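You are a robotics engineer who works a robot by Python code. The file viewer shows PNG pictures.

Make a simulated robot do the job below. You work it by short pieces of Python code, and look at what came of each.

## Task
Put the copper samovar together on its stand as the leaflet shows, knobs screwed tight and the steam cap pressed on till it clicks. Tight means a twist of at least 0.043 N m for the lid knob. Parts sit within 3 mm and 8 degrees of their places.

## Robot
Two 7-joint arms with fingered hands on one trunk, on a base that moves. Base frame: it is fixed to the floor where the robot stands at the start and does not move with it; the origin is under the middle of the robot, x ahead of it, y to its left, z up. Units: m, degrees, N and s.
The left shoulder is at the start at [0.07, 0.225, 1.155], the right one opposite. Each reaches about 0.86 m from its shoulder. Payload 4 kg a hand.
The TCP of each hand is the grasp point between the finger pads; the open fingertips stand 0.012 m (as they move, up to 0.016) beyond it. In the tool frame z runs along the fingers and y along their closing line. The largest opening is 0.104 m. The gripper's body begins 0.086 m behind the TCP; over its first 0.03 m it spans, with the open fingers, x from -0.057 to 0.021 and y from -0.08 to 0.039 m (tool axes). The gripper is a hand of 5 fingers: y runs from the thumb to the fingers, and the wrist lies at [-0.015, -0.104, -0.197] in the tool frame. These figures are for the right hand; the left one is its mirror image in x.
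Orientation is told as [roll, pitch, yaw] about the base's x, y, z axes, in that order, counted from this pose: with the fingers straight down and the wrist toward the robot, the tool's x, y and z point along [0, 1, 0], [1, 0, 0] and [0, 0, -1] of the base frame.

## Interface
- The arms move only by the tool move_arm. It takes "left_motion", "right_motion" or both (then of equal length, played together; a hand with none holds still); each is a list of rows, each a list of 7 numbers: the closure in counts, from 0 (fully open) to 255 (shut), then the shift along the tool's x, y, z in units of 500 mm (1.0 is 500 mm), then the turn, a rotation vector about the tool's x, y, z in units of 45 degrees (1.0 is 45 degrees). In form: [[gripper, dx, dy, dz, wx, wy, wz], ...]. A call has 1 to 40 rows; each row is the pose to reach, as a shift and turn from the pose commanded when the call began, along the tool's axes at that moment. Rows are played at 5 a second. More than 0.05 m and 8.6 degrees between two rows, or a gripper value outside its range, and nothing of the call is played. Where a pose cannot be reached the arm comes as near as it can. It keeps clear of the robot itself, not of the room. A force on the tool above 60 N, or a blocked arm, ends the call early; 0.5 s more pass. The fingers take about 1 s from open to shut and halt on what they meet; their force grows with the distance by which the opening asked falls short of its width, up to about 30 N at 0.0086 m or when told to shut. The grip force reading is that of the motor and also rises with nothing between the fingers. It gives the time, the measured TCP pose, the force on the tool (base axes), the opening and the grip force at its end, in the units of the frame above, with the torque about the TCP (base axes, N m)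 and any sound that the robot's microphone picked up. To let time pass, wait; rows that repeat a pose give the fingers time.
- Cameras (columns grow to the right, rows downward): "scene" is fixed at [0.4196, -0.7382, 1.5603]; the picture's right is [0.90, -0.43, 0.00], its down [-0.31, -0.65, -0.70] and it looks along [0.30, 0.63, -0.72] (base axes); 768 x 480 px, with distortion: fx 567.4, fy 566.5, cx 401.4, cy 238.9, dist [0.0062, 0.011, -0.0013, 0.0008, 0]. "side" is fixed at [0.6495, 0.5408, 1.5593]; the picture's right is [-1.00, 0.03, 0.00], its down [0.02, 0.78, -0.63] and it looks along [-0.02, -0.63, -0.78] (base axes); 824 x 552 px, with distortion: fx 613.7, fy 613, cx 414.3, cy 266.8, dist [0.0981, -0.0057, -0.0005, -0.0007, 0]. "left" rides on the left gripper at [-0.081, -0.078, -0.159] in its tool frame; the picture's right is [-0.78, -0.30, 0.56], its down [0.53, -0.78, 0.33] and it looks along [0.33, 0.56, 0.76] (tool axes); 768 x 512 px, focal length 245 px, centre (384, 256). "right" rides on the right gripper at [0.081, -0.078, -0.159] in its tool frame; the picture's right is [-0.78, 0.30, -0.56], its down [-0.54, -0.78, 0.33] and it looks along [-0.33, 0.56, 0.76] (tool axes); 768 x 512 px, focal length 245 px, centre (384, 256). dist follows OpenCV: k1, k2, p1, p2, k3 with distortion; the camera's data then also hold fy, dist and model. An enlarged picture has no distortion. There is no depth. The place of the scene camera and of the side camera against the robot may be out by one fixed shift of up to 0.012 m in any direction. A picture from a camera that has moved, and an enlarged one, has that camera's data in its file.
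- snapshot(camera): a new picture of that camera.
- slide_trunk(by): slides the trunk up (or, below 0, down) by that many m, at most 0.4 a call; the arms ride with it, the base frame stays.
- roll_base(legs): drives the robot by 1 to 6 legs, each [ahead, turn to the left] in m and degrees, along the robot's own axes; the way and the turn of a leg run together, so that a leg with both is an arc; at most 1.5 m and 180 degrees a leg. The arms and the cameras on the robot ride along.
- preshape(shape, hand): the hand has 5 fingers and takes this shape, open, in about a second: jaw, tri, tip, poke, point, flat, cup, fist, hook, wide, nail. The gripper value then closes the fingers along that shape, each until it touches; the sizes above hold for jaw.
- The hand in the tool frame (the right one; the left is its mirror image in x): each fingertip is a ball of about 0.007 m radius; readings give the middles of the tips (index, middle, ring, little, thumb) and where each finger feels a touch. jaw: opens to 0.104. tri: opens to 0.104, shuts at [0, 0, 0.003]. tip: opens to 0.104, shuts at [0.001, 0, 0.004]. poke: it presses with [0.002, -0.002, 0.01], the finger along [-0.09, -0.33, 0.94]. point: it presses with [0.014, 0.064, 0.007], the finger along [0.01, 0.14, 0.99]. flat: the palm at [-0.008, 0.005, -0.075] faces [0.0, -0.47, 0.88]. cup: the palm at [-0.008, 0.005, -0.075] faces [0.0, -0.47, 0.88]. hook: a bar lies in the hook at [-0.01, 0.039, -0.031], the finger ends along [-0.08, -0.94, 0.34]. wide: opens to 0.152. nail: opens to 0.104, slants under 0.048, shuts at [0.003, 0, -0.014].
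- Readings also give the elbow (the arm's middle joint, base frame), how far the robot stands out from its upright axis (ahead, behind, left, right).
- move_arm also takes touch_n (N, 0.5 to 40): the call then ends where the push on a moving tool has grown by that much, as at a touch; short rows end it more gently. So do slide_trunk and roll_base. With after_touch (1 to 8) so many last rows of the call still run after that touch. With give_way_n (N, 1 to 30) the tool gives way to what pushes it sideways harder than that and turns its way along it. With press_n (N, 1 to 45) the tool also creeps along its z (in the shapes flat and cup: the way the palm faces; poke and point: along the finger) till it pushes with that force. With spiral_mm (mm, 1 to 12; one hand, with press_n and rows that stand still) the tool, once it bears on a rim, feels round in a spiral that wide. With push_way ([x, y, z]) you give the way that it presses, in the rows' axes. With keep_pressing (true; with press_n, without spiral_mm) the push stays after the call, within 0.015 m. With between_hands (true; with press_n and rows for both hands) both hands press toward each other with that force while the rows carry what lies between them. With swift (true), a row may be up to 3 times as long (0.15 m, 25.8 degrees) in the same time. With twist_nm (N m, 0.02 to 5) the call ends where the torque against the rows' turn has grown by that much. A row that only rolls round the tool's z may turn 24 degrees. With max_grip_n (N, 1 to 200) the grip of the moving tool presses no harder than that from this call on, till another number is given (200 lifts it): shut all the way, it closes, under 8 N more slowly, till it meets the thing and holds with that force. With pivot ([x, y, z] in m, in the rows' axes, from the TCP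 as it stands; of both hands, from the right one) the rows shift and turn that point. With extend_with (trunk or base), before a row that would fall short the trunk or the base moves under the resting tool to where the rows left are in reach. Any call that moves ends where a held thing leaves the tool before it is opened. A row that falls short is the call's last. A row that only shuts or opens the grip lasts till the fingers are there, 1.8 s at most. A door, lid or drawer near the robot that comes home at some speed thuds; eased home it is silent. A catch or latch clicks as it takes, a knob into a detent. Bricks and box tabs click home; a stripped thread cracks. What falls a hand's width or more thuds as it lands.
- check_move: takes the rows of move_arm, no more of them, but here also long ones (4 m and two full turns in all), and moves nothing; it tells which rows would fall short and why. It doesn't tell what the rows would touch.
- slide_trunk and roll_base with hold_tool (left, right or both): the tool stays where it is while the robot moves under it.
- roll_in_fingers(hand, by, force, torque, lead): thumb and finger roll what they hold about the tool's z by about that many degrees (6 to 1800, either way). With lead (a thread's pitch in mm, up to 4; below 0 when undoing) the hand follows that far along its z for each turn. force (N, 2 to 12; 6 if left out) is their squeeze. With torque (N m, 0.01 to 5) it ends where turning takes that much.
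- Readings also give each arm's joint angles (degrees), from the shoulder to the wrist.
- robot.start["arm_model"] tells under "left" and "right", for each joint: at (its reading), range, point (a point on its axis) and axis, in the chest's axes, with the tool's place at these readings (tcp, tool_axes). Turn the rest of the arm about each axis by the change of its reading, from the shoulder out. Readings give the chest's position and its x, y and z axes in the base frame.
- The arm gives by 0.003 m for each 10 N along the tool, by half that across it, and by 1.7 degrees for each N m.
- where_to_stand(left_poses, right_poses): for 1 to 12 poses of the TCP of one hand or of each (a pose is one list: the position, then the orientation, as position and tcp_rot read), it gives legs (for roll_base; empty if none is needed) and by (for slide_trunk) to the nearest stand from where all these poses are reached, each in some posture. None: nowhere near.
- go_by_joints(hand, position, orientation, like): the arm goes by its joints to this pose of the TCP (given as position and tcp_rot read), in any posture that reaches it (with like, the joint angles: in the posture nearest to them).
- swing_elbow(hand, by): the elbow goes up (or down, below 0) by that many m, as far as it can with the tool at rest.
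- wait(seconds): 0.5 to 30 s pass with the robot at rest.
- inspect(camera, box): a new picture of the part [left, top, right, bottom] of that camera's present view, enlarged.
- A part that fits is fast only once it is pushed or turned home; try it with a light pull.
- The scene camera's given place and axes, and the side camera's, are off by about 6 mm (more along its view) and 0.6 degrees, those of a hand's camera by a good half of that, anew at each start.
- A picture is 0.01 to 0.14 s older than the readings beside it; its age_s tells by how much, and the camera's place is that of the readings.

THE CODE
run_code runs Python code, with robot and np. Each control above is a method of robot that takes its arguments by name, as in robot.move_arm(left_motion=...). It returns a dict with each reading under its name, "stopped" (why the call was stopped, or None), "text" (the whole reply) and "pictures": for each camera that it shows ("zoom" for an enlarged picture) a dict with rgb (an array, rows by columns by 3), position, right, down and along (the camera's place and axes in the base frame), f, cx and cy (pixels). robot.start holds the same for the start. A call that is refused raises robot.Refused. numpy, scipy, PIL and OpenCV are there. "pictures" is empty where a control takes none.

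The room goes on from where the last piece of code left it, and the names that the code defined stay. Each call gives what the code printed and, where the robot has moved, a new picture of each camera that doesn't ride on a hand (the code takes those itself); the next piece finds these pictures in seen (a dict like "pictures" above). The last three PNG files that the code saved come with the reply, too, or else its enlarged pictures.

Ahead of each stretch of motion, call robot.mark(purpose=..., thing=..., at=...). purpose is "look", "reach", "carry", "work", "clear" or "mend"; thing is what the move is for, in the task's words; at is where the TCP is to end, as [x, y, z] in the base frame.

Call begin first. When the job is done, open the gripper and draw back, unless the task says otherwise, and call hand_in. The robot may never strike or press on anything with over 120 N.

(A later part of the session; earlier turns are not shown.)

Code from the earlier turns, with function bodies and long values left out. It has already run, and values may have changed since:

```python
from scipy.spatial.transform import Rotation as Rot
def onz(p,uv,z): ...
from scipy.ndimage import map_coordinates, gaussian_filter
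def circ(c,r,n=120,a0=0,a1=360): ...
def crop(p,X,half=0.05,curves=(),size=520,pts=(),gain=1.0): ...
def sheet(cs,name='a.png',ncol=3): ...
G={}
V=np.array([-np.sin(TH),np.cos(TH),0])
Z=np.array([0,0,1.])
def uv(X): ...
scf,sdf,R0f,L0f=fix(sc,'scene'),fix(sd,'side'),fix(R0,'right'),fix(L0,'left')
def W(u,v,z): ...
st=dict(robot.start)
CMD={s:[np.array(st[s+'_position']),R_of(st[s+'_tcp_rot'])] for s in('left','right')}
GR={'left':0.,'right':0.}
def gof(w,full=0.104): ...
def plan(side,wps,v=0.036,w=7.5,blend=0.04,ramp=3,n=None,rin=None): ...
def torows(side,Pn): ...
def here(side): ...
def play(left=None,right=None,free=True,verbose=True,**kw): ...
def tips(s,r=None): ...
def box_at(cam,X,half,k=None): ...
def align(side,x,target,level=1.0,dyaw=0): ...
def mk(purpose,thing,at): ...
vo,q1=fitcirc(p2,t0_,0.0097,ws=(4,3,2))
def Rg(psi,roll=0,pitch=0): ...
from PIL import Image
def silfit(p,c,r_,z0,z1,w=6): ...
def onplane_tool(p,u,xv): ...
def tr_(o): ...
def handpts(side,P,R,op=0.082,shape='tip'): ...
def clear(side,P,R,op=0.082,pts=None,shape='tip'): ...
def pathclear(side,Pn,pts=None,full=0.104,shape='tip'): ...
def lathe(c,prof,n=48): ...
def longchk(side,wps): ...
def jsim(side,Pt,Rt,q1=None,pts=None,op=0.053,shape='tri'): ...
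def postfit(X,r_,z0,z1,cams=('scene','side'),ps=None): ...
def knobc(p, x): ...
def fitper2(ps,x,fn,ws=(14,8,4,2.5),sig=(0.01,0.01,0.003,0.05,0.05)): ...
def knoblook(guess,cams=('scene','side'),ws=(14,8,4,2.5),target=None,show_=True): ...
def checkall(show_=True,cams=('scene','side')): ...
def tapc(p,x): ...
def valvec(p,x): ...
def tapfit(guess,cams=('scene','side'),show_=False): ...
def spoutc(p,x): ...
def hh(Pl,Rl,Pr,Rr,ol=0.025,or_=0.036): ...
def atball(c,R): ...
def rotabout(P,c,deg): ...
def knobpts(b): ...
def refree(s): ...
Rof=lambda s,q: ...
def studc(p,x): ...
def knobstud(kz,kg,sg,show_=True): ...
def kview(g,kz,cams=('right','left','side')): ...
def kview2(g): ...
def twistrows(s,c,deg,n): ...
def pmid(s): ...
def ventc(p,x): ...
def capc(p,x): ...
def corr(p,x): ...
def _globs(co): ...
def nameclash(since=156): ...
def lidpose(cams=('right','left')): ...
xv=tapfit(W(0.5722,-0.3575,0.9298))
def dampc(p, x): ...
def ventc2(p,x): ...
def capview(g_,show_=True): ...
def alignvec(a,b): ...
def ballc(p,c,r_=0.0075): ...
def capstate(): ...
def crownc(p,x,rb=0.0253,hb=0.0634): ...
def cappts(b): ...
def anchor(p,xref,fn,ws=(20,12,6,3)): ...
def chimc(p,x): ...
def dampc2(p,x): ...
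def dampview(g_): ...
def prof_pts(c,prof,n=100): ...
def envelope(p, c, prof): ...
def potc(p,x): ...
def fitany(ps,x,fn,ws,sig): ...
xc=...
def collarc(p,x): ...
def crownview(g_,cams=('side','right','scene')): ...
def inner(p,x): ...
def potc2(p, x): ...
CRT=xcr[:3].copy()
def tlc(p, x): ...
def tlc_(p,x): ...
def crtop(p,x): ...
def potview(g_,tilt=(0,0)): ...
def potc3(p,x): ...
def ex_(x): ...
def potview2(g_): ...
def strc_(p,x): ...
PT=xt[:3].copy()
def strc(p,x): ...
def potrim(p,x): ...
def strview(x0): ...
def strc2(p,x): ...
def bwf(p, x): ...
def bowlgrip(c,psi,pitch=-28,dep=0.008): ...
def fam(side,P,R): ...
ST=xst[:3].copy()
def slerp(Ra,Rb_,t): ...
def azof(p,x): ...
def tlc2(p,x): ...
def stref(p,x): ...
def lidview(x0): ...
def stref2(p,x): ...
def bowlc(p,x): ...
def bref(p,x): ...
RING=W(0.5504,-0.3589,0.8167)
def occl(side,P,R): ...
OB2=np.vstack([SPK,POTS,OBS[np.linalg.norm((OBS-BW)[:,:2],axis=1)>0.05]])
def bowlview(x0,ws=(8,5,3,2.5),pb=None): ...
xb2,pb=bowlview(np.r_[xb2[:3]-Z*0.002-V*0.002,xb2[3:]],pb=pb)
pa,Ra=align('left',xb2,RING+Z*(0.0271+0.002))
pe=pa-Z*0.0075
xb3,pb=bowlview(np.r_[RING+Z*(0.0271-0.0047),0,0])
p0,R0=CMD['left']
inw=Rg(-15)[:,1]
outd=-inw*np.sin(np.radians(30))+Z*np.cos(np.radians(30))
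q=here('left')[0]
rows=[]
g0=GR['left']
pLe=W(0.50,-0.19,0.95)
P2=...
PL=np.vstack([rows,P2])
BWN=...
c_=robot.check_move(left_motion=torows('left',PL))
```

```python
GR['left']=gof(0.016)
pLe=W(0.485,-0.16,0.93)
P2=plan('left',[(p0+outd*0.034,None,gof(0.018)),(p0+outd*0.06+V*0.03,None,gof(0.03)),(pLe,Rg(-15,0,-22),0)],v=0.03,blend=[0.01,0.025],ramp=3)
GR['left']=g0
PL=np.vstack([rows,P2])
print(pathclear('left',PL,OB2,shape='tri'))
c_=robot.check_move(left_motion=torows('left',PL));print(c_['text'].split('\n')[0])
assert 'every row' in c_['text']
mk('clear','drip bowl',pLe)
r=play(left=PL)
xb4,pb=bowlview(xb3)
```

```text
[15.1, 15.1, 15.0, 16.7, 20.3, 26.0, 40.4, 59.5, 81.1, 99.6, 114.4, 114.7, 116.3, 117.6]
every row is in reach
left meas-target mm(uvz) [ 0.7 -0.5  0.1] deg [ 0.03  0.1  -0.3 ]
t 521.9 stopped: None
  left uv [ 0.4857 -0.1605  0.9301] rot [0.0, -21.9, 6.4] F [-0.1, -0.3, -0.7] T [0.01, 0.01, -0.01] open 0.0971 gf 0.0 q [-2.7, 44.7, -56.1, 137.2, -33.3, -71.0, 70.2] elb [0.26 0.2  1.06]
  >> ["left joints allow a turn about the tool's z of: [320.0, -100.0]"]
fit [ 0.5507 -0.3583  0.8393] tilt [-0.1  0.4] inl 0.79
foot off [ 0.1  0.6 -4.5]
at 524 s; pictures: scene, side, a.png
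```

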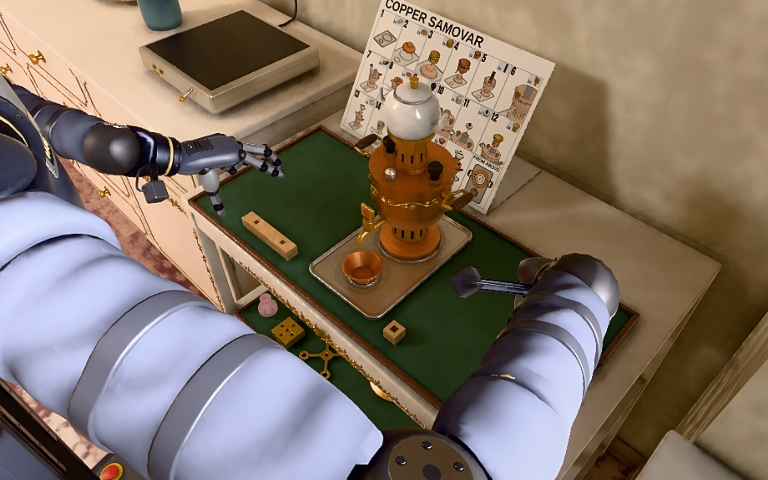

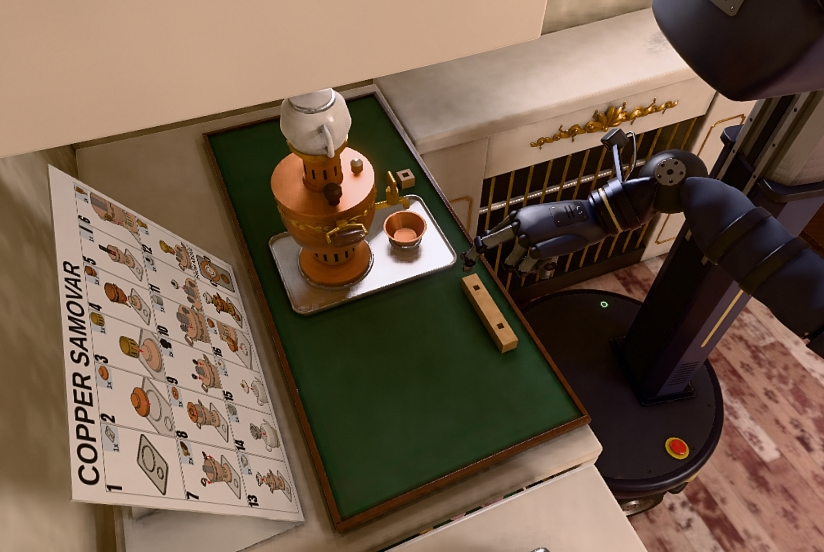

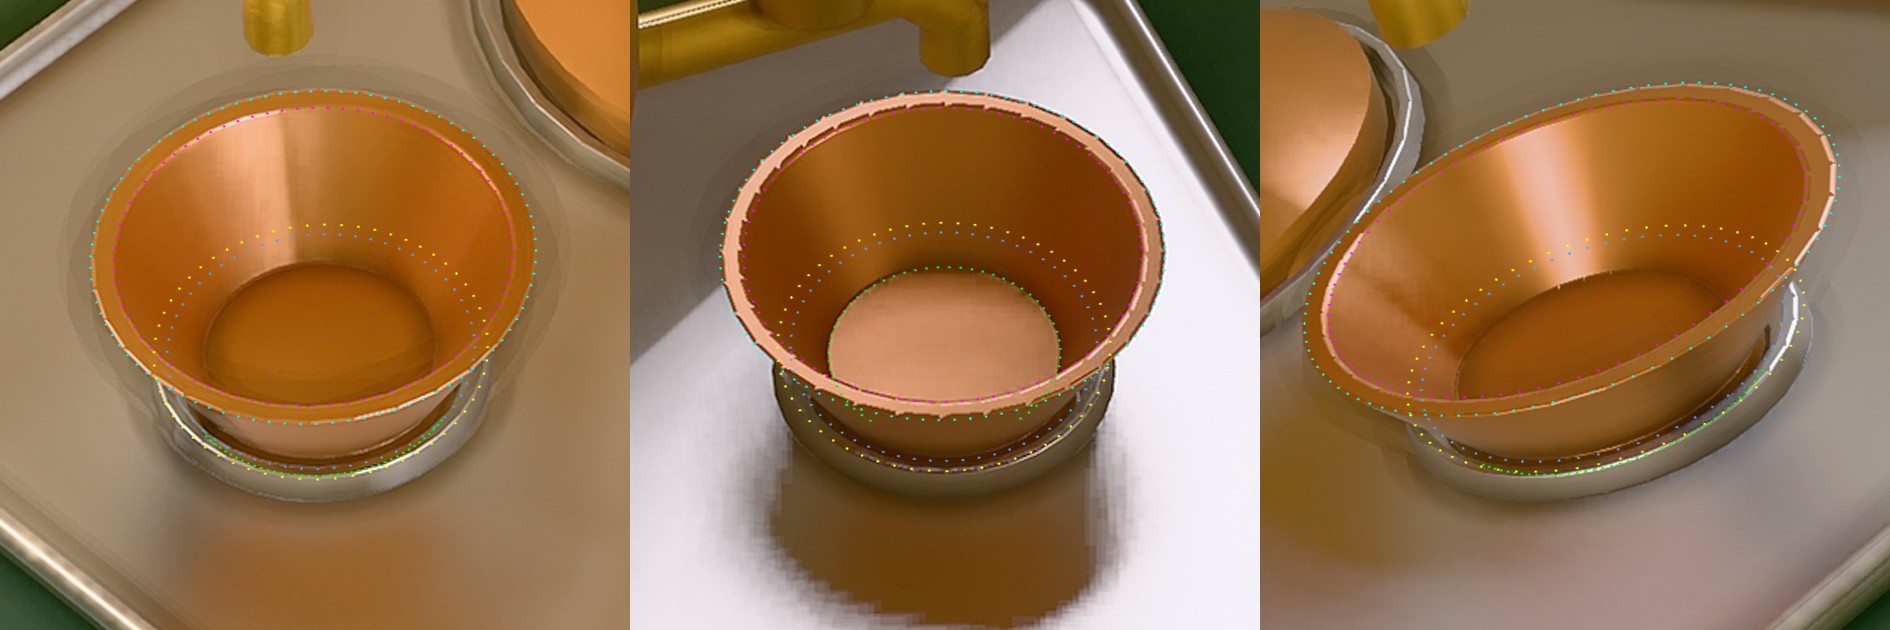

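```python
L,F=checkall(False)
pt_=[box_at(k,ST-Z*0.02,0.07) for k in('scene','side')]
def strc4(p,x):
    a=azof(p,x);R=Rot.from_rotvec([x[3],x[4],0]).as_matrix()
    return [circ([0,0,0],0.028,60,a-(100 if p['cam']=='scene' else 75),a+(100 if p['cam']=='scene' else 70))@R.T+x[:3]]
def tlc4(p,x):
    if p['cam']=='side': return tlc2(p,x)
    return tlc(p,x)
print('strainer',end=' ');xsf=fitper2(pt_,np.r_[W(0.6699,-0.357,1.1185),0,0],strc4,ws=(4,3,2.5),sig=(0.01,0.01,0.0005,0.01,0.01))
print('pot lid',end=' ');xlf=fitper2(pt_,np.r_[W(0.6705,-0.358,1.1215),0,0],tlc4,ws=(5,3,2.5),sig=(0.01,0.01,0.003,0.1,0.1))
pc_=[box_at(k,CRT-Z*0.02,0.06) for k in('scene','side')]
print('crown',end=' ');xcf=fitper2(pc_,np.r_[CRT,0,0],lambda p,x:[circ([0,0,0],0.038,60,azof(p,x)-75,azof(p,x)+75)@Rot.from_rotvec([x[3],x[4],0]).as_matrix().T+x[:3]]+crownc(p,x)[2:],ws=(5,3,2.5),sig=(0.01,0.01,0.003,0.1,0.1))
sheet([crop(p,ST-Z*0.02,0.06,strc4(p,xsf)+tlc4(p,xlf)+[circ(PT-Z*0.0341,0.0436,90)],size=900,gain=1.4) for p in pt_],'a.png',2)
pw_=[box_at(k,W(0.64,-0.358,0.97),0.17) for k in('scene','side')]
sheet([crop(p,W(0.64,-0.358,0.97),0.17,[],size=950,gain=1.5) for p in pw_],'b.png',2)
```

```text
lid fit uvz [ 0.6711 -0.3581  0.9955] tilt about u,v deg [0.05 0.05] inl 0.73 314
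foot fit uvz [ 0.671  -0.3577  0.8237] tilt about u,v deg [0.09 0.1 ] inl 0.86 140
strainer fit [ 0.67   -0.3574  1.1187] tilt [-0.4 -0.1] inl 0.86
pot lid fit [ 0.6707 -0.3584  1.1215] tilt [-0.2  0.3] inl 0.82
crown fit [ 0.6696 -0.357   1.0596] tilt [-0.1  0.1] inl 0.81
at 532 s; pictures: a.png, b.png
```

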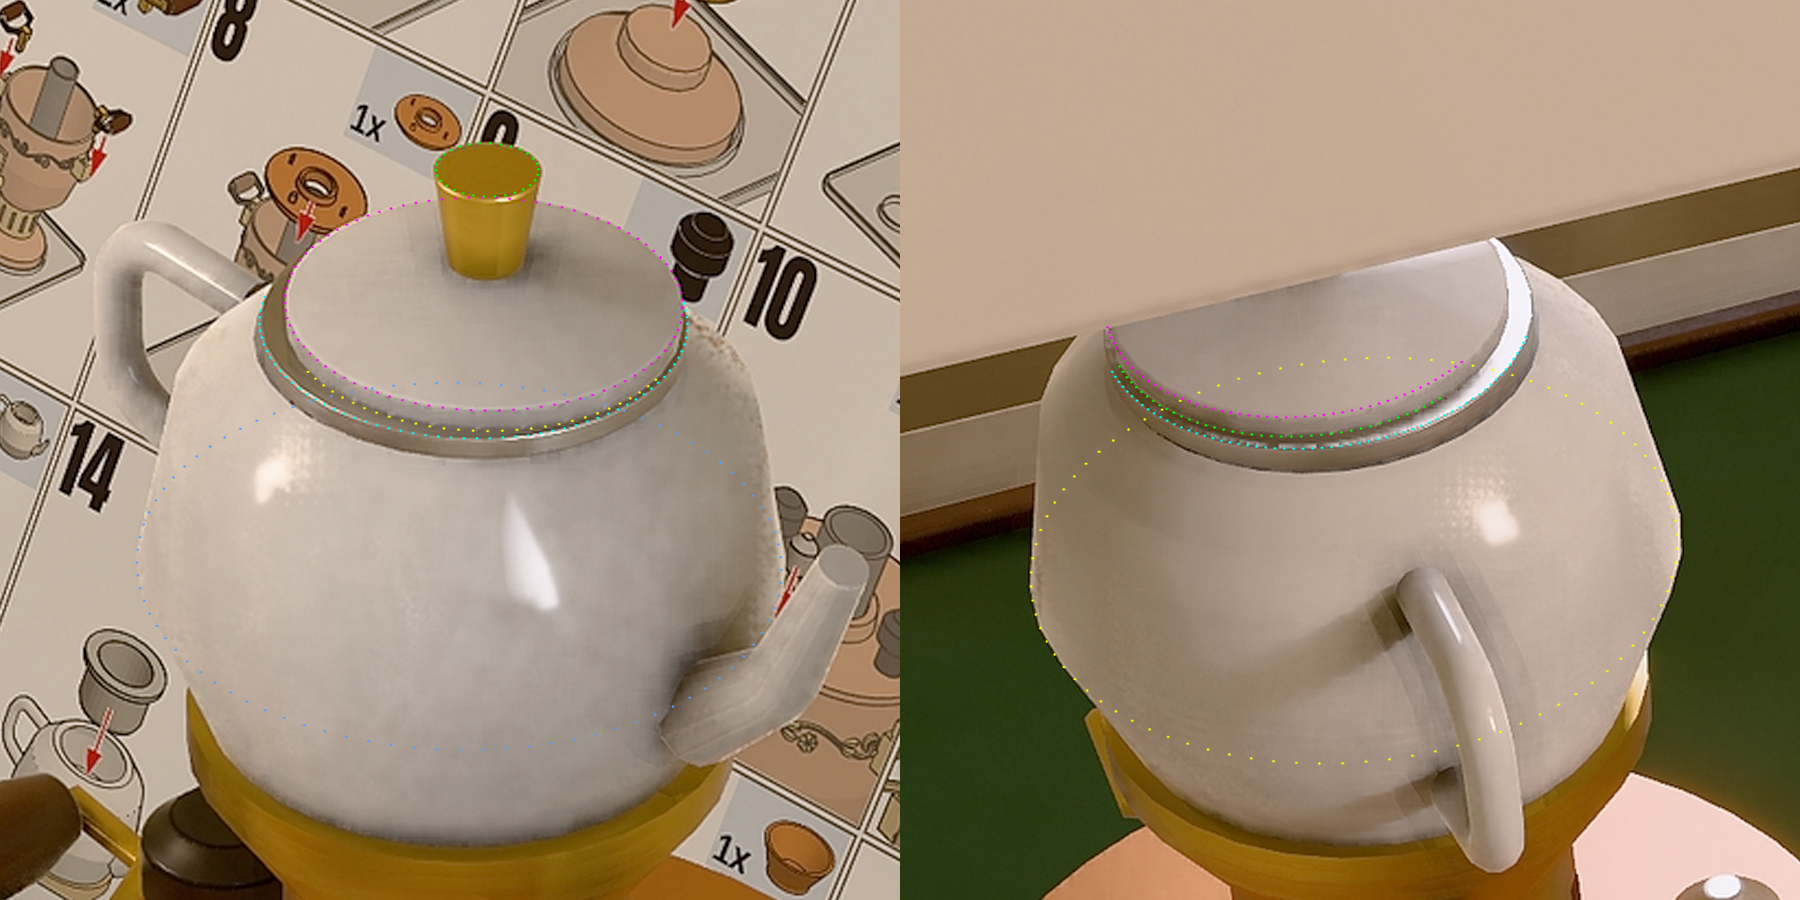

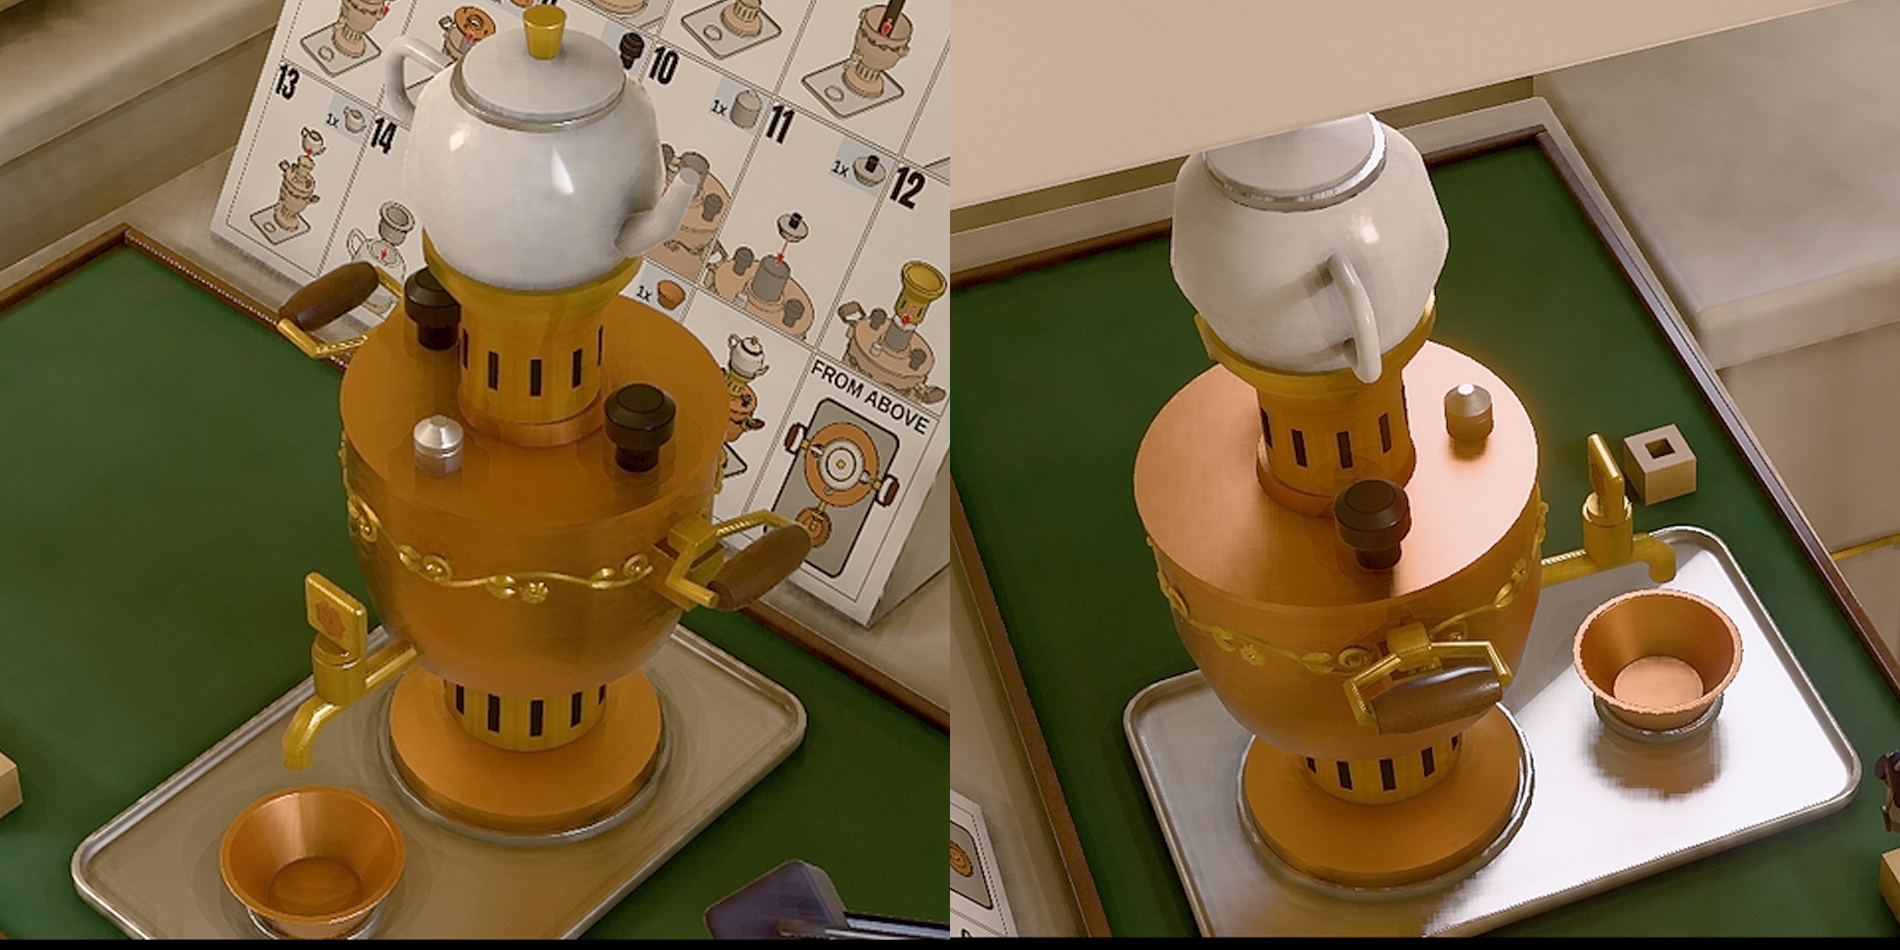

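```python
import time
def grab(cam,box):
    r_=robot.inspect(camera=cam,box=box);return np.asarray(r_['pictures']['zoom']['rgb']).astype(float),r_
a,r1=grab('scene',[300,60,500,310]);time.sleep(1.0);b,r2=grab('scene',[300,60,500,310])
print(r1.get('t'),r2.get('t'),r1['text'][:200])
df=gaussian_filter(np.abs(gaussian_filter(a-b,(1,1,0))).sum(2),1);print('diff max',df.max().round(1),np.unravel_index(df.argmax(),df.shape),df.mean().round(2))
cg=W(0.6704-0.05,-0.3583,0.988)
for k_ in('CAP','CAPP','xcap','xc','VENT'):
    if k_ in globals():
        try: print(k_,uv(np.array(globals()[k_])[:3]).round(4))
        except Exception as e: pass
z2=robot.inspect(camera='scene',box=[462,152,512,208])['pictures']['zoom']
Image.fromarray(np.asarray(z2['rgb']).astype(np.uint8)).save('c.png')
pk=[box_at(k,W(0.65,-0.358,0.995),0.07) for k in('scene','side')]
sheet([crop(p,W(0.65,-0.358,0.995),0.07,[],size=950,gain=1.6) for p in pk],'a.png',2)
```

```text
None None 1.92 times; it has an f, cx and cy of its own
diff max 6.2 (np.int64(141), np.int64(42)) 1.06
CAP [ 0.5897 -0.1135  0.8083]
xc [ 0.6221 -0.3569  0.9884]
VENT [ 0.6214 -0.3576  0.9956]
at 537 s; pictures: c.png, a.png
```

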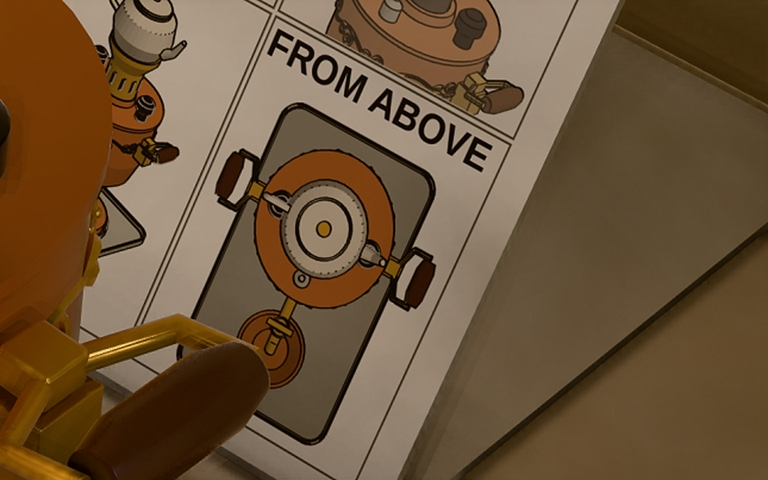

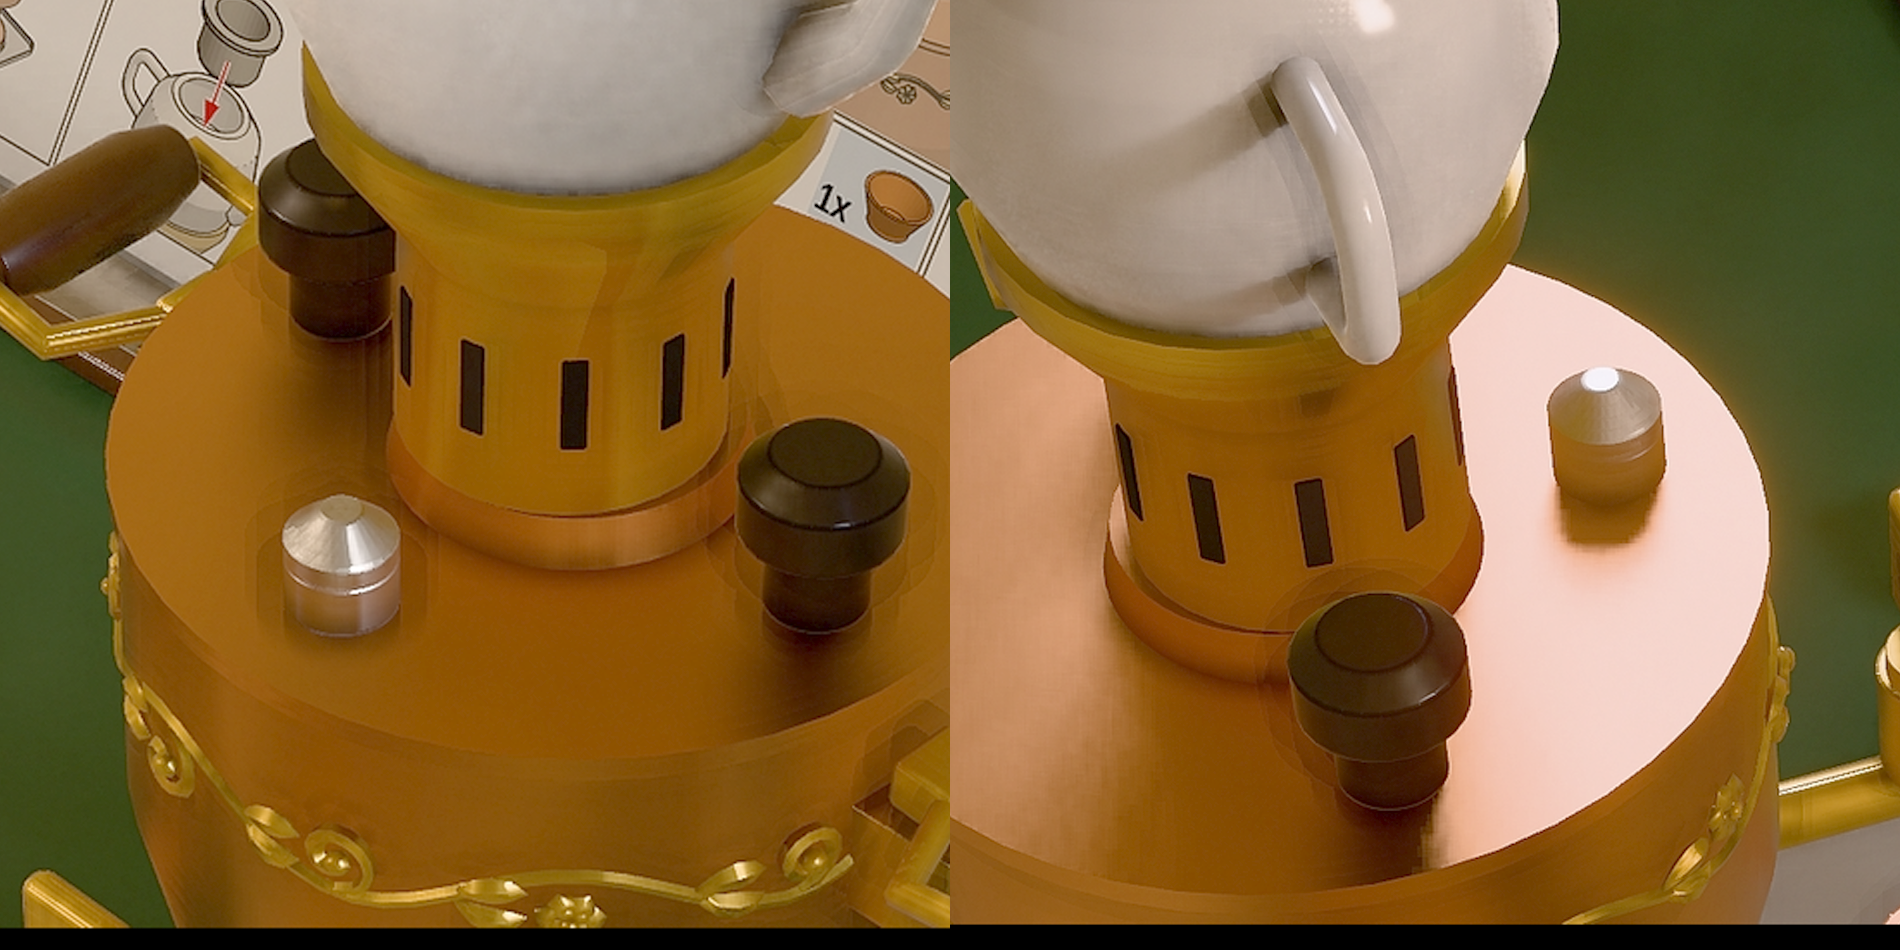

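```python
S1={k:np.asarray(robot.snapshot(camera=k)['pictures'][k]['rgb']).astype(float) for k in('scene','side')}
pc=[box_at(k,xc[:3]+Z*0.008,0.025) for k in('scene','side')]
print('cap',end=' ');xcp=fitper2(pc,xc,capc,ws=(6,4,2.5),sig=(0.003,0.003,0.003,0.05,0.05))
for s_ in(1,-1):
    g_=W(0.6707,-0.3581+s_*0.0485,0.9877)
    pk=[box_at(k,g_+Z*0.013,0.03) for k in(('side','scene') if s_>0 else('scene',))]
    print('knob',s_,end=' ');fitper2(pk,np.r_[g_,0,0],knobc,ws=(16,10,6,3),sig=(0.005,0.005,0.002 if s_>0 else 0.0003,0.02,0.02))
print('valve',end=' ');tapfit(np.array(vo[:3]))
print('bowl',end=' ');xb5,pb=bowlview(xb4)
pt_=[box_at(k,ST-Z*0.02,0.07) for k in('scene','side')]
print('strainer',end=' ');fitper2(pt_,xsf,strc4,ws=(4,3,2.5),sig=(0.01,0.01,0.0005,0.01,0.01))
print('pot lid',end=' ');fitper2(pt_,xlf,tlc4,ws=(5,3,2.5),sig=(0.01,0.01,0.003,0.1,0.1))
S2={k:np.asarray(robot.snapshot(camera=k)['pictures'][k]['rgb']).astype(float) for k in('scene','side')}
for k in S1:
    df=gaussian_filter(np.abs(gaussian_filter(S1[k]-S2[k],(0.7,0.7,0))).sum(2),0.7);print(k,'diff max',df.max().round(1),np.unravel_index(df.argmax(),df.shape))
s0={k:np.asarray(robot.start['pictures'][k]['rgb']).astype(np.uint8) for k in('scene','side')}
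Image.fromarray(np.vstack([np.hstack([s0['scene'],S2['scene'].astype(np.uint8)]),np.hstack([s0['side'][:,:768],S2['side'].astype(np.uint8)[:,:768]])])).save('a.png')
```

```text
cap fit [ 0.6221 -0.357   0.9884] tilt [0.8 0.3] inl 0.85
knob 1 fit [ 0.6721 -0.3091  0.988 ] tilt [0.1 0.3] inl 0.86
knob -1 fit [ 0.6705 -0.407   0.9877] tilt [-0.2  0.1] inl 0.93
valve fit [ 0.6215 -0.6466  0.8739] tilt [ 0. -0.] inl 0.84
bowl fit [ 0.5507 -0.3583  0.8393] tilt [-0.1  0.4] inl 0.79
foot off [ 0.1  0.6 -4.5]
strainer fit [ 0.6699 -0.3574  1.1187] tilt [-0.5 -0.1] inl 0.88
pot lid fit [ 0.6707 -0.3585  1.1215] tilt [-0.3  0.3] inl 0.82
scene diff max 100.8 (np.int64(285), np.int64(327))
side diff max 73.6 (np.int64(158), np.int64(671))
at 550 s; pictures: a.png
```

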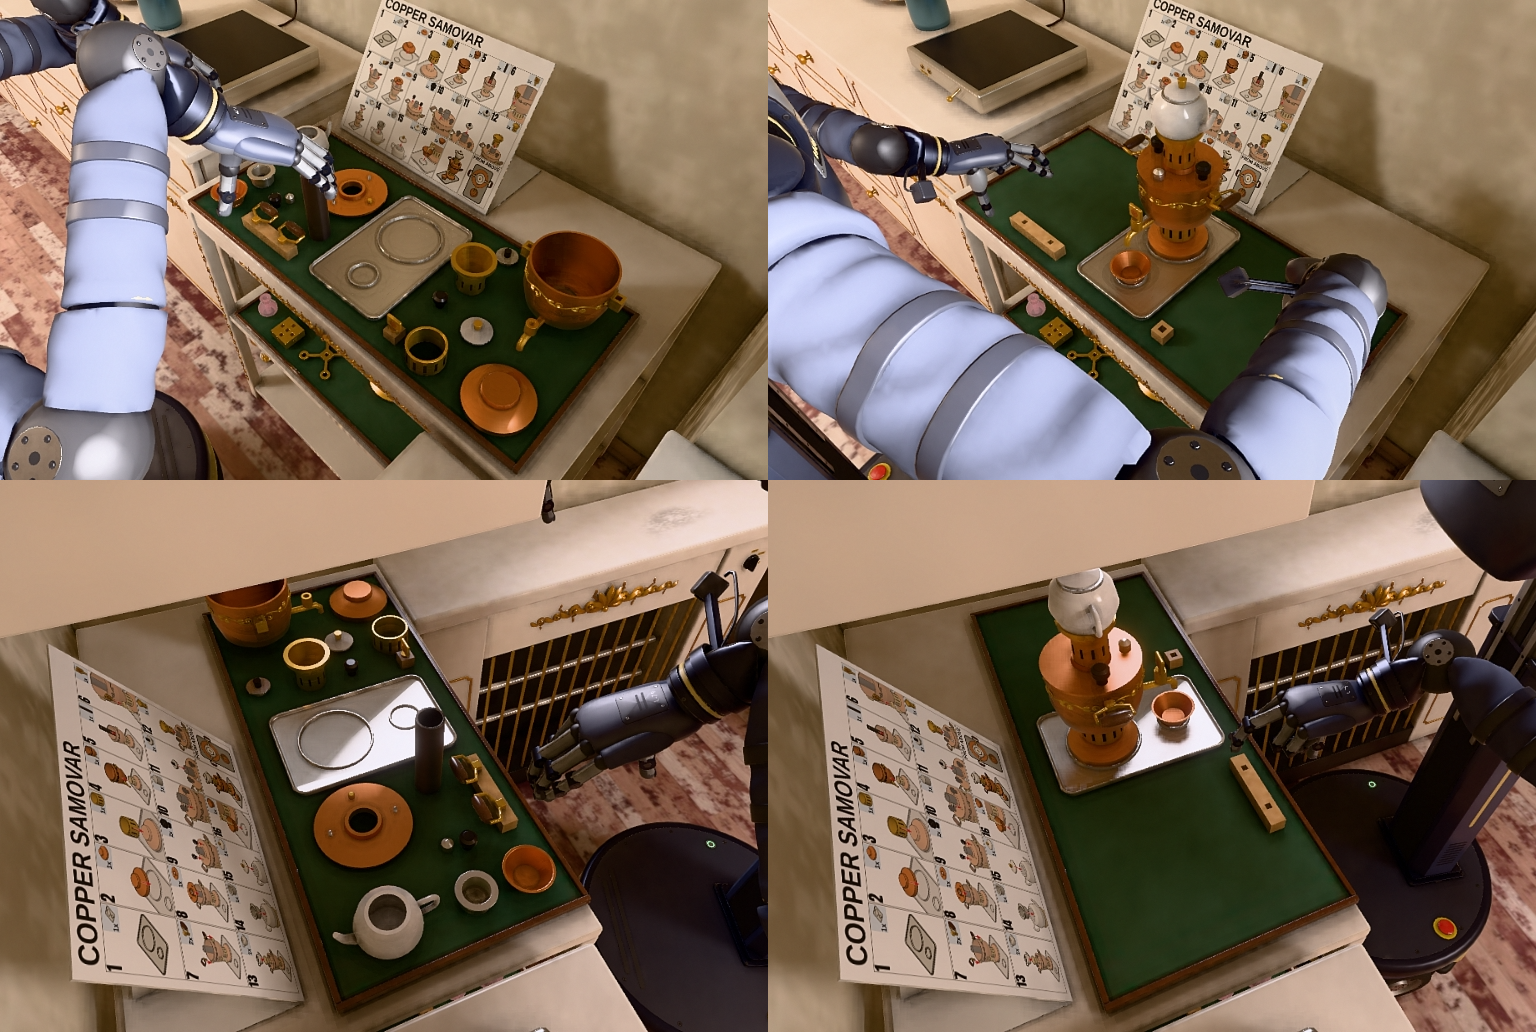

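```python
ims=[]
for k in S1:
    df=np.abs(gaussian_filter(S1[k]-S2[k],(0.7,0.7,0))).sum(2)
    ims.append(np.clip(S2[k][:480,:768]*0.35+df[:480,:768,None]*np.array([4,0,4]),0,255).astype(np.uint8))
Image.fromarray(np.hstack(ims)).save('a.png')
for k_ in('xv','VALVE','TAP','xk','KEY'):
    if k_ in globals():
        try: print(k_,uv(np.array(globals()[k_],float)[:3]).round(4))
        except Exception as e: pass
print('valve',end=' ');xv_=tapfit(np.array(xv[:3]),show_=True)
d_=uv(xv_[:3]-W(0.6707,-0.3582,0));print('body yaw',np.degrees(np.arctan2(-d_[1],-d_[0])).round(1))
```

```text
xv [ 0.5711 -0.3568  0.9299]
TAP [ 0.5727 -0.3573  0.9295]
xk [ 0.67   -0.4074  1.0046]
valve fit [ 0.5718 -0.3553  0.9303] tilt [-0.  0.] inl 0.88
body yaw -1.7
at 552 s; pictures: a.png, b.png
```

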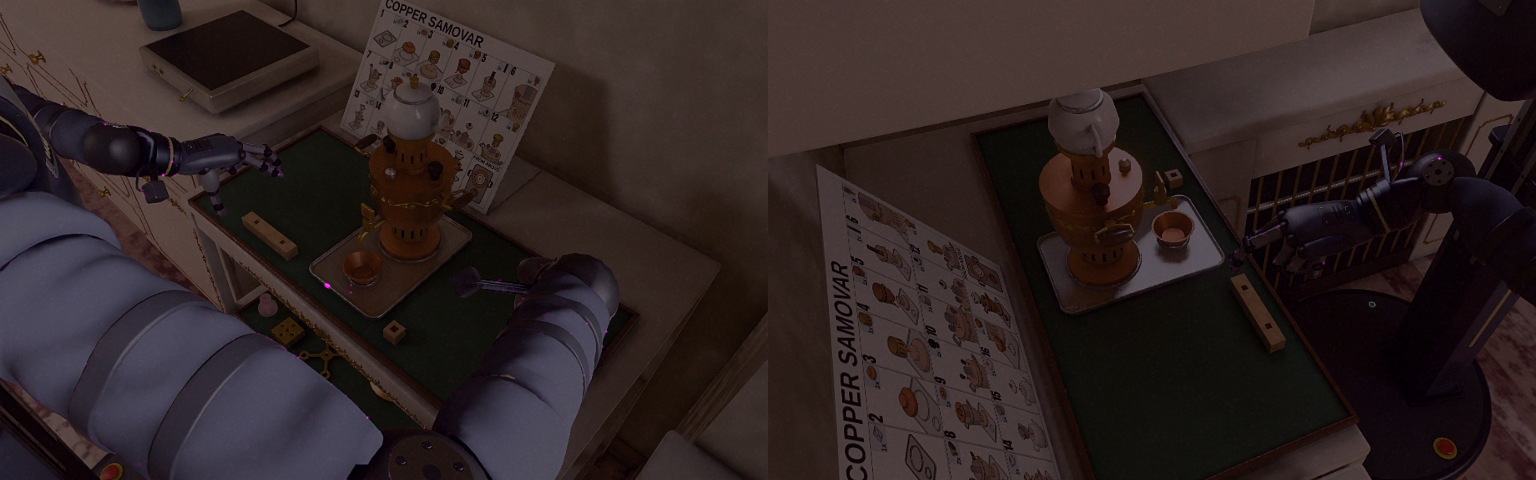

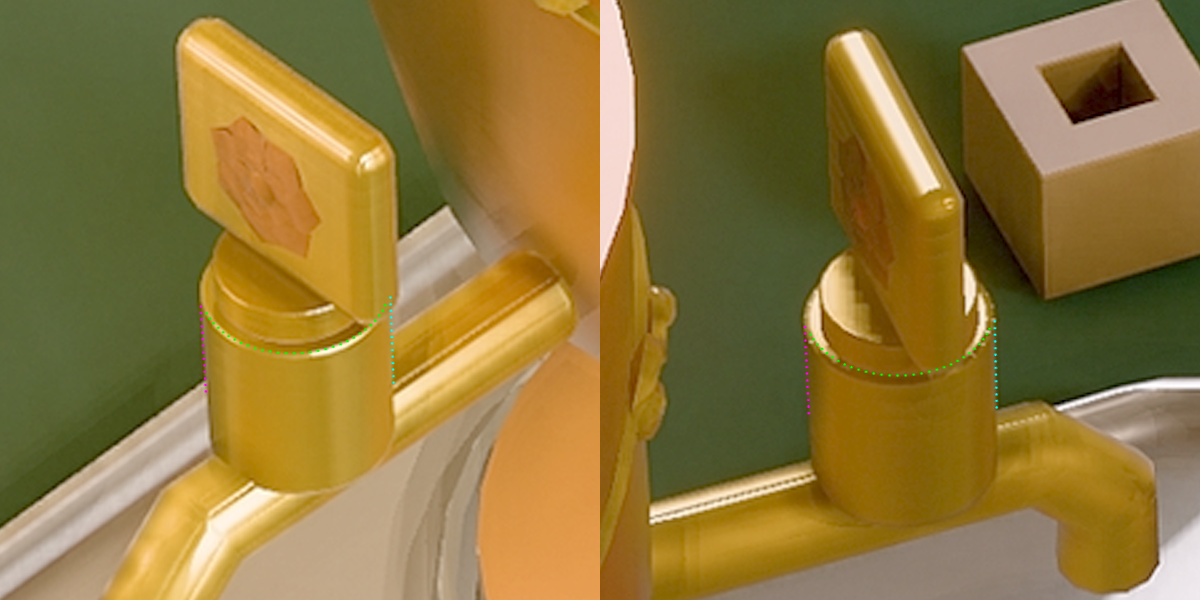

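```python
for i in range(3):
    x_=tapfit(xv_[:3])
    ps_=[box_at(k,W(0.55,-0.356,0.89),0.025) for k in('scene','side')]
    print('   spout',end=' ');fitper2(ps_,np.r_[W(0.55,-0.355,0.887),0,0],spoutc,ws=(12,7,4,2.5),sig=(0.01,0.01,0.002,0.005,0.005))
    time.sleep(2)
```

```text
fit [ 0.5718 -0.3553  0.9303] tilt [-0.  0.] inl 0.91
   spout fit [ 0.5502 -0.354   0.8873] tilt [0. 0.] inl 0.88
fit [ 0.5718 -0.3553  0.9303] tilt [-0.  0.] inl 0.91
   spout fit [ 0.5502 -0.354   0.8873] tilt [0. 0.] inl 0.89
fit [ 0.5718 -0.3553  0.9303] tilt [0.  0.1] inl 0.89
   spout fit [ 0.5502 -0.354   0.8873] tilt [0. 0.] inl 0.89
at 563 s; pictures: 1468_zoom.png, 1469_zoom.png, 1470_zoom.png
```

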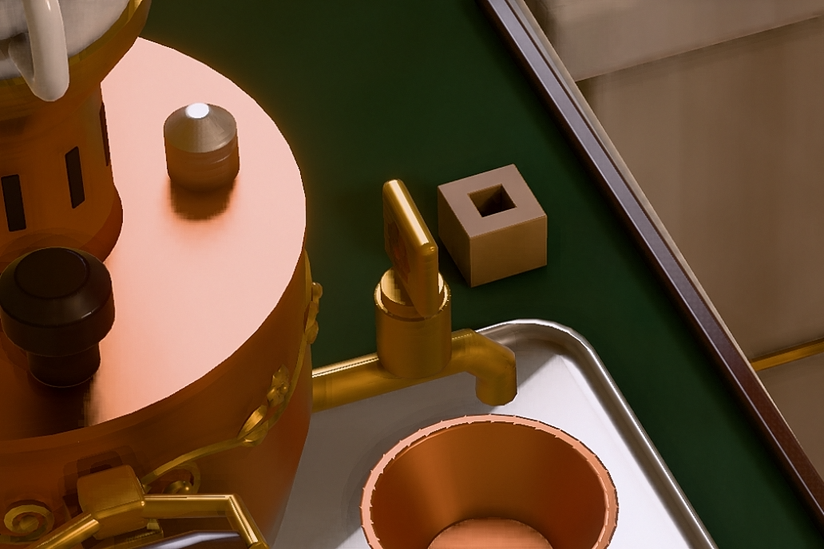

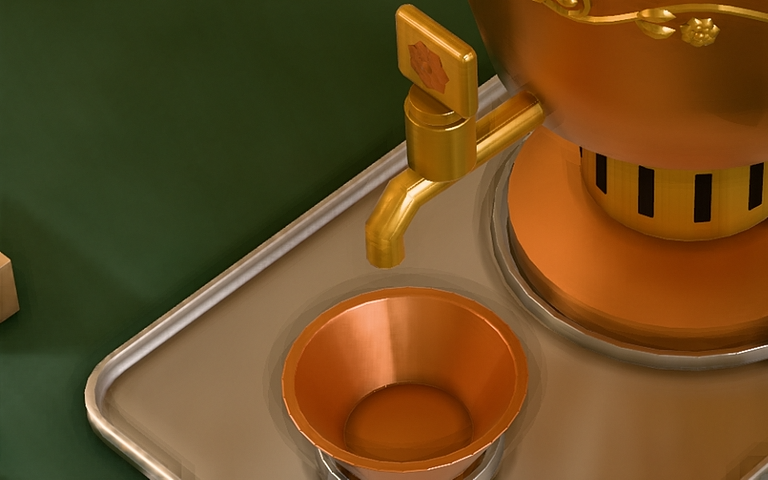

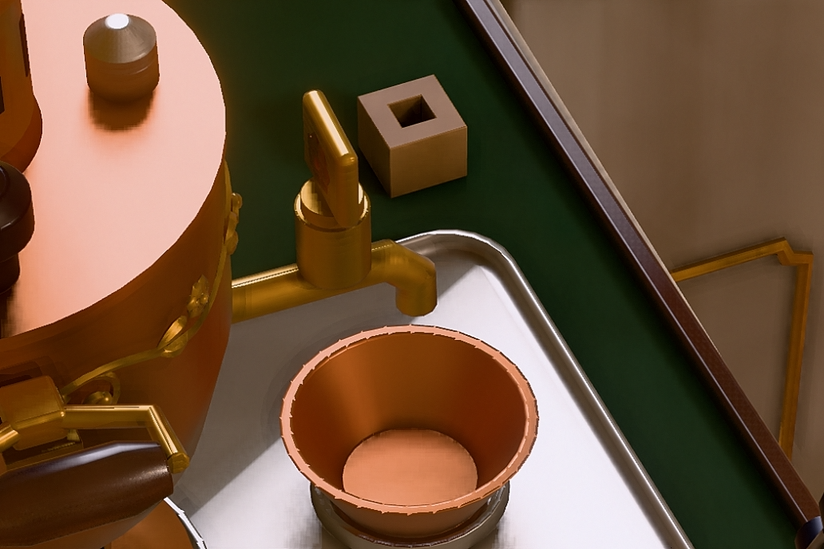

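```python
gp=W(0.558,-0.3545,0.90)
pp=[box_at(k,gp,0.035) for k in('scene','side')]
axis=[np.linspace(W(0.5502,-0.354,z_),W(0.60,-0.356,z_),26) for z_ in(0.90,0.905)]
axis.append(np.linspace(W(0.5502,-0.354,0.887),W(0.5502,-0.354,0.905),10))
sheet([crop(p,gp,0.035,axis,size=900,gain=1.5) for p in pp],'a.png',2)
pr_=[box_at(k,np.array(G['bigring'][:3]),0.075) for k in('scene','side')]
def ringc(p,x):
    a=azof(p,x);return [circ(x[:3],0.0595,60,a-70,a+70)]
print('big ring',end=' ');fitper2(pr_,np.r_[np.array(G['bigring'][:3]),0,0],ringc,ws=(4,2.5),sig=(0.01,0.01,0.0001,0.001,0.001))
print(st['left_fingertips'],[(uv(t)*1000).round(1) for t in tips('left')],GR)
```

```text
big ring fit [ 0.6708 -0.358   0.8168] tilt [0. 0.] inl 0.96
[[-0.0089, 0.0585, 0.003], [0.0088, 0.0588, 0.0045], [0.0247, -0.0067, -0.0547], [0.0362, -0.0089, -0.0619], [0.0002, -0.059, 0.0022]] [array([ 536.8, -183.7,  949.1]), array([ 542.3, -166.8,  947.9]), array([ 466.5, -129.6,  978.4]), array([ 465. , -117.3,  984.2]), array([ 433.7, -146. ,  906.1])] {'left': 0.0, 'right': 0.0, 'obj': 0}
at 567 s; pictures: a.png
```

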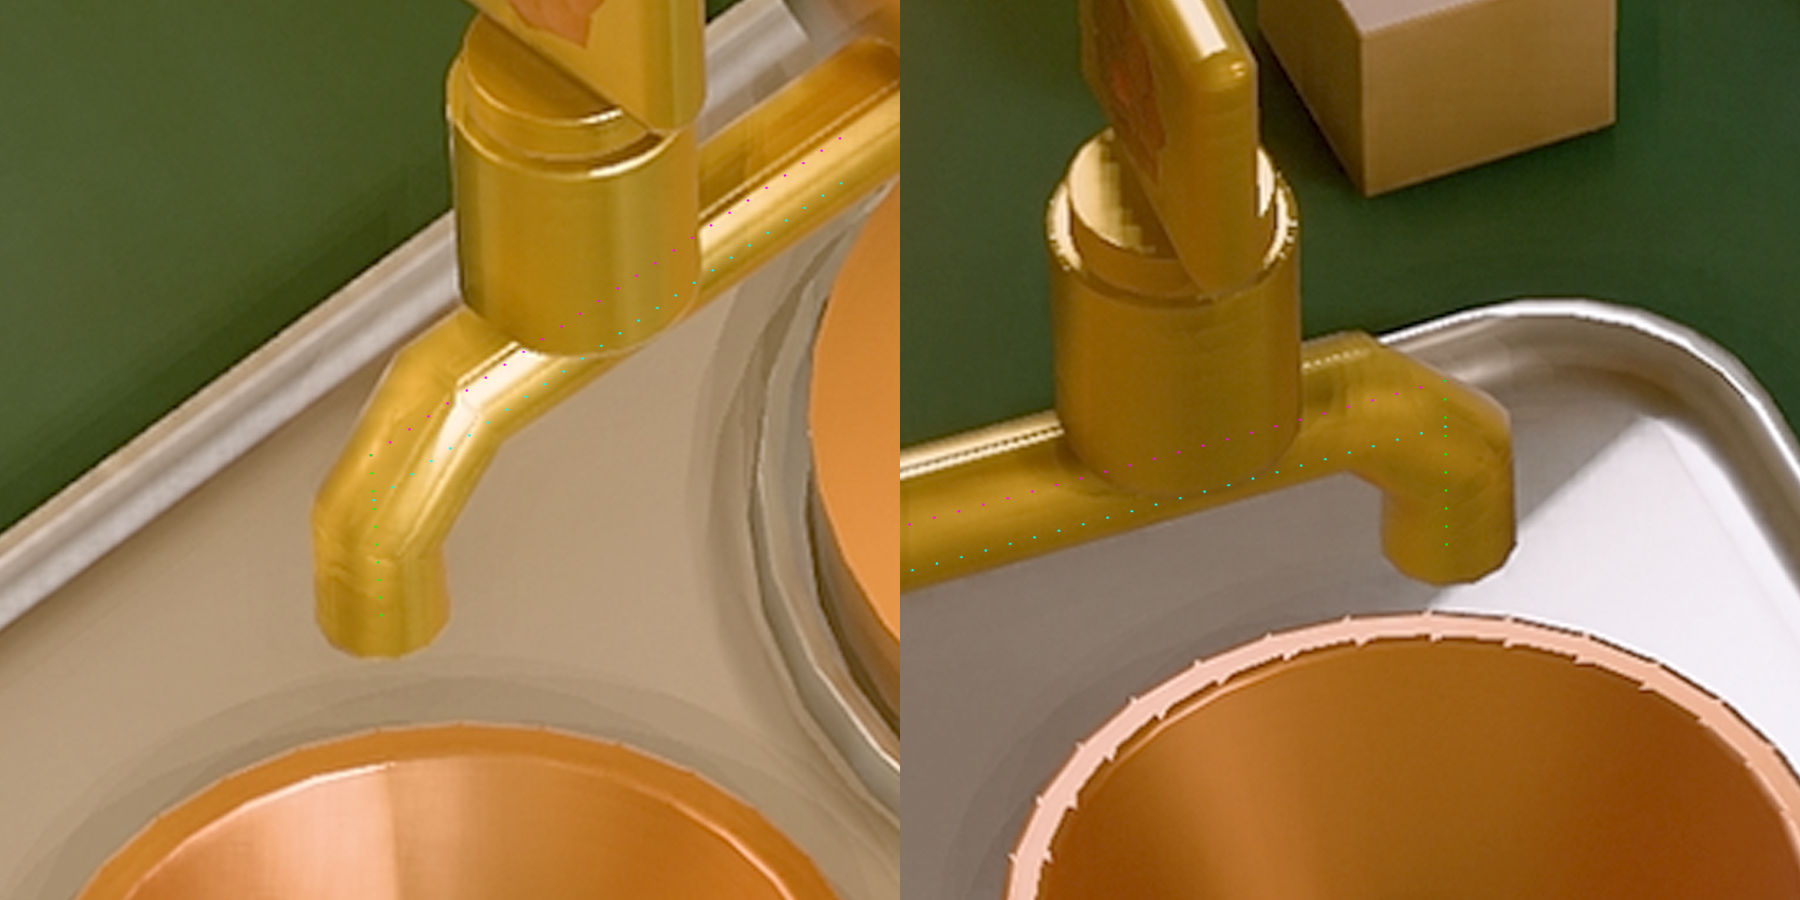

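```python
p0,R0=CMD['left'];ti=np.array(st['left_fingertips'][0])
cb=W(0.5545,-0.3542+0.0127+0.004,0.8995)
pp_=cb-R0@ti
PL=plan('left',[(pp_+V*0.04+Z*0.002,None,None),(pp_,None,None)],v=0.026,blend=0.03,ramp=4,rin=2)
PIPE=np.vstack([np.linspace(W(0.5502,-0.354,0.887),W(0.5502,-0.354,0.896),4),np.linspace(W(0.5502,-0.354,0.896),W(0.557,-0.3545,0.9052),5),np.linspace(W(0.557,-0.3545,0.9052),W(0.61,-0.356,0.9052),12)])
KEYP=np.vstack([np.array([W(0.5718+du,-0.3553+dv,z_) for du in(-0.003,0.003) for dv in np.linspace(-0.014,0.014,5) for z_ in np.linspace(0.934,0.959,6)])]+[circ(W(0.5718,-0.3553,z_),0.0095,20) for z_ in(0.911,0.92,0.93)])
for a in PL: print(uv(a[:3]).round(3),[clear('left',a[:3],R0,0.101,P_,'tri')[0] for P_ in(PIPE,KEYP,BWN)],handpts('left',a[:3],R0,0.101,'tri')[0][:,2].min().round(3))
c_=robot.check_move(left_motion=torows('left',PL));print(c_['text'].split('\n')[0])
assert 'every row' in c_['text']
mk('mend','samovar body (tap over the drip bowl)',pp_)
r=play(left=PL)
T=tips('left');print((uv(T[0])*1000).round(1))
pp=[box_at(k,gp,0.04) for k in('scene','side','left')]
sheet([crop(p,gp,0.04,[PIPE],size=630,gain=1.5,pts=[T[0]]) for p in pp],'a.png',3)
```

```text
[ 0.486 -0.167  0.927] [162.2, 146.0, 162.8] 0.902
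[ 0.489 -0.182  0.921] [146.7, 131.6, 147.8] 0.896
[ 0.492 -0.203  0.912] [123.6, 109.9, 125.7] 0.887
[ 0.495 -0.225  0.903] [100.6, 88.5, 104.2] 0.878
[ 0.499 -0.246  0.894] [78.0, 67.5, 83.6] 0.87
[ 0.502 -0.268  0.887] [55.3, 46.6, 65.7] 0.862
[ 0.503 -0.286  0.883] [36.7, 30.8, 56.0] 0.858
[ 0.503 -0.3    0.881] [22.7, 19.7, 52.9] 0.856
[ 0.503 -0.31   0.881] [13.4, 12.5, 52.2] 0.856
[ 0.503 -0.314  0.88 ] [8.7, 9.1, 51.4] 0.856
every row is in reach
left meas-target mm(uvz) [ 0.7  0.  -0.8] deg [ 0.11  0.04 -0.16]
t 572.3 stopped: None
  left uv [ 0.5041 -0.3145  0.8796] rot [0.1, -21.9, 6.4] F [-0.6, 0.1, -0.2] T [-0.02, 0.0, -0.02] open 0.0971 gf 0.0 q [6.9, 15.3, -63.7, 111.6, -39.6, -73.1, 65.9] elb [0.27 0.05 0.98]
  >> ["left joints allow a turn about the tool's z of: [260.0, -50.0]"]
[ 554.3 -337.2  899.1]
at 574 s; pictures: scene, side, a.png
```

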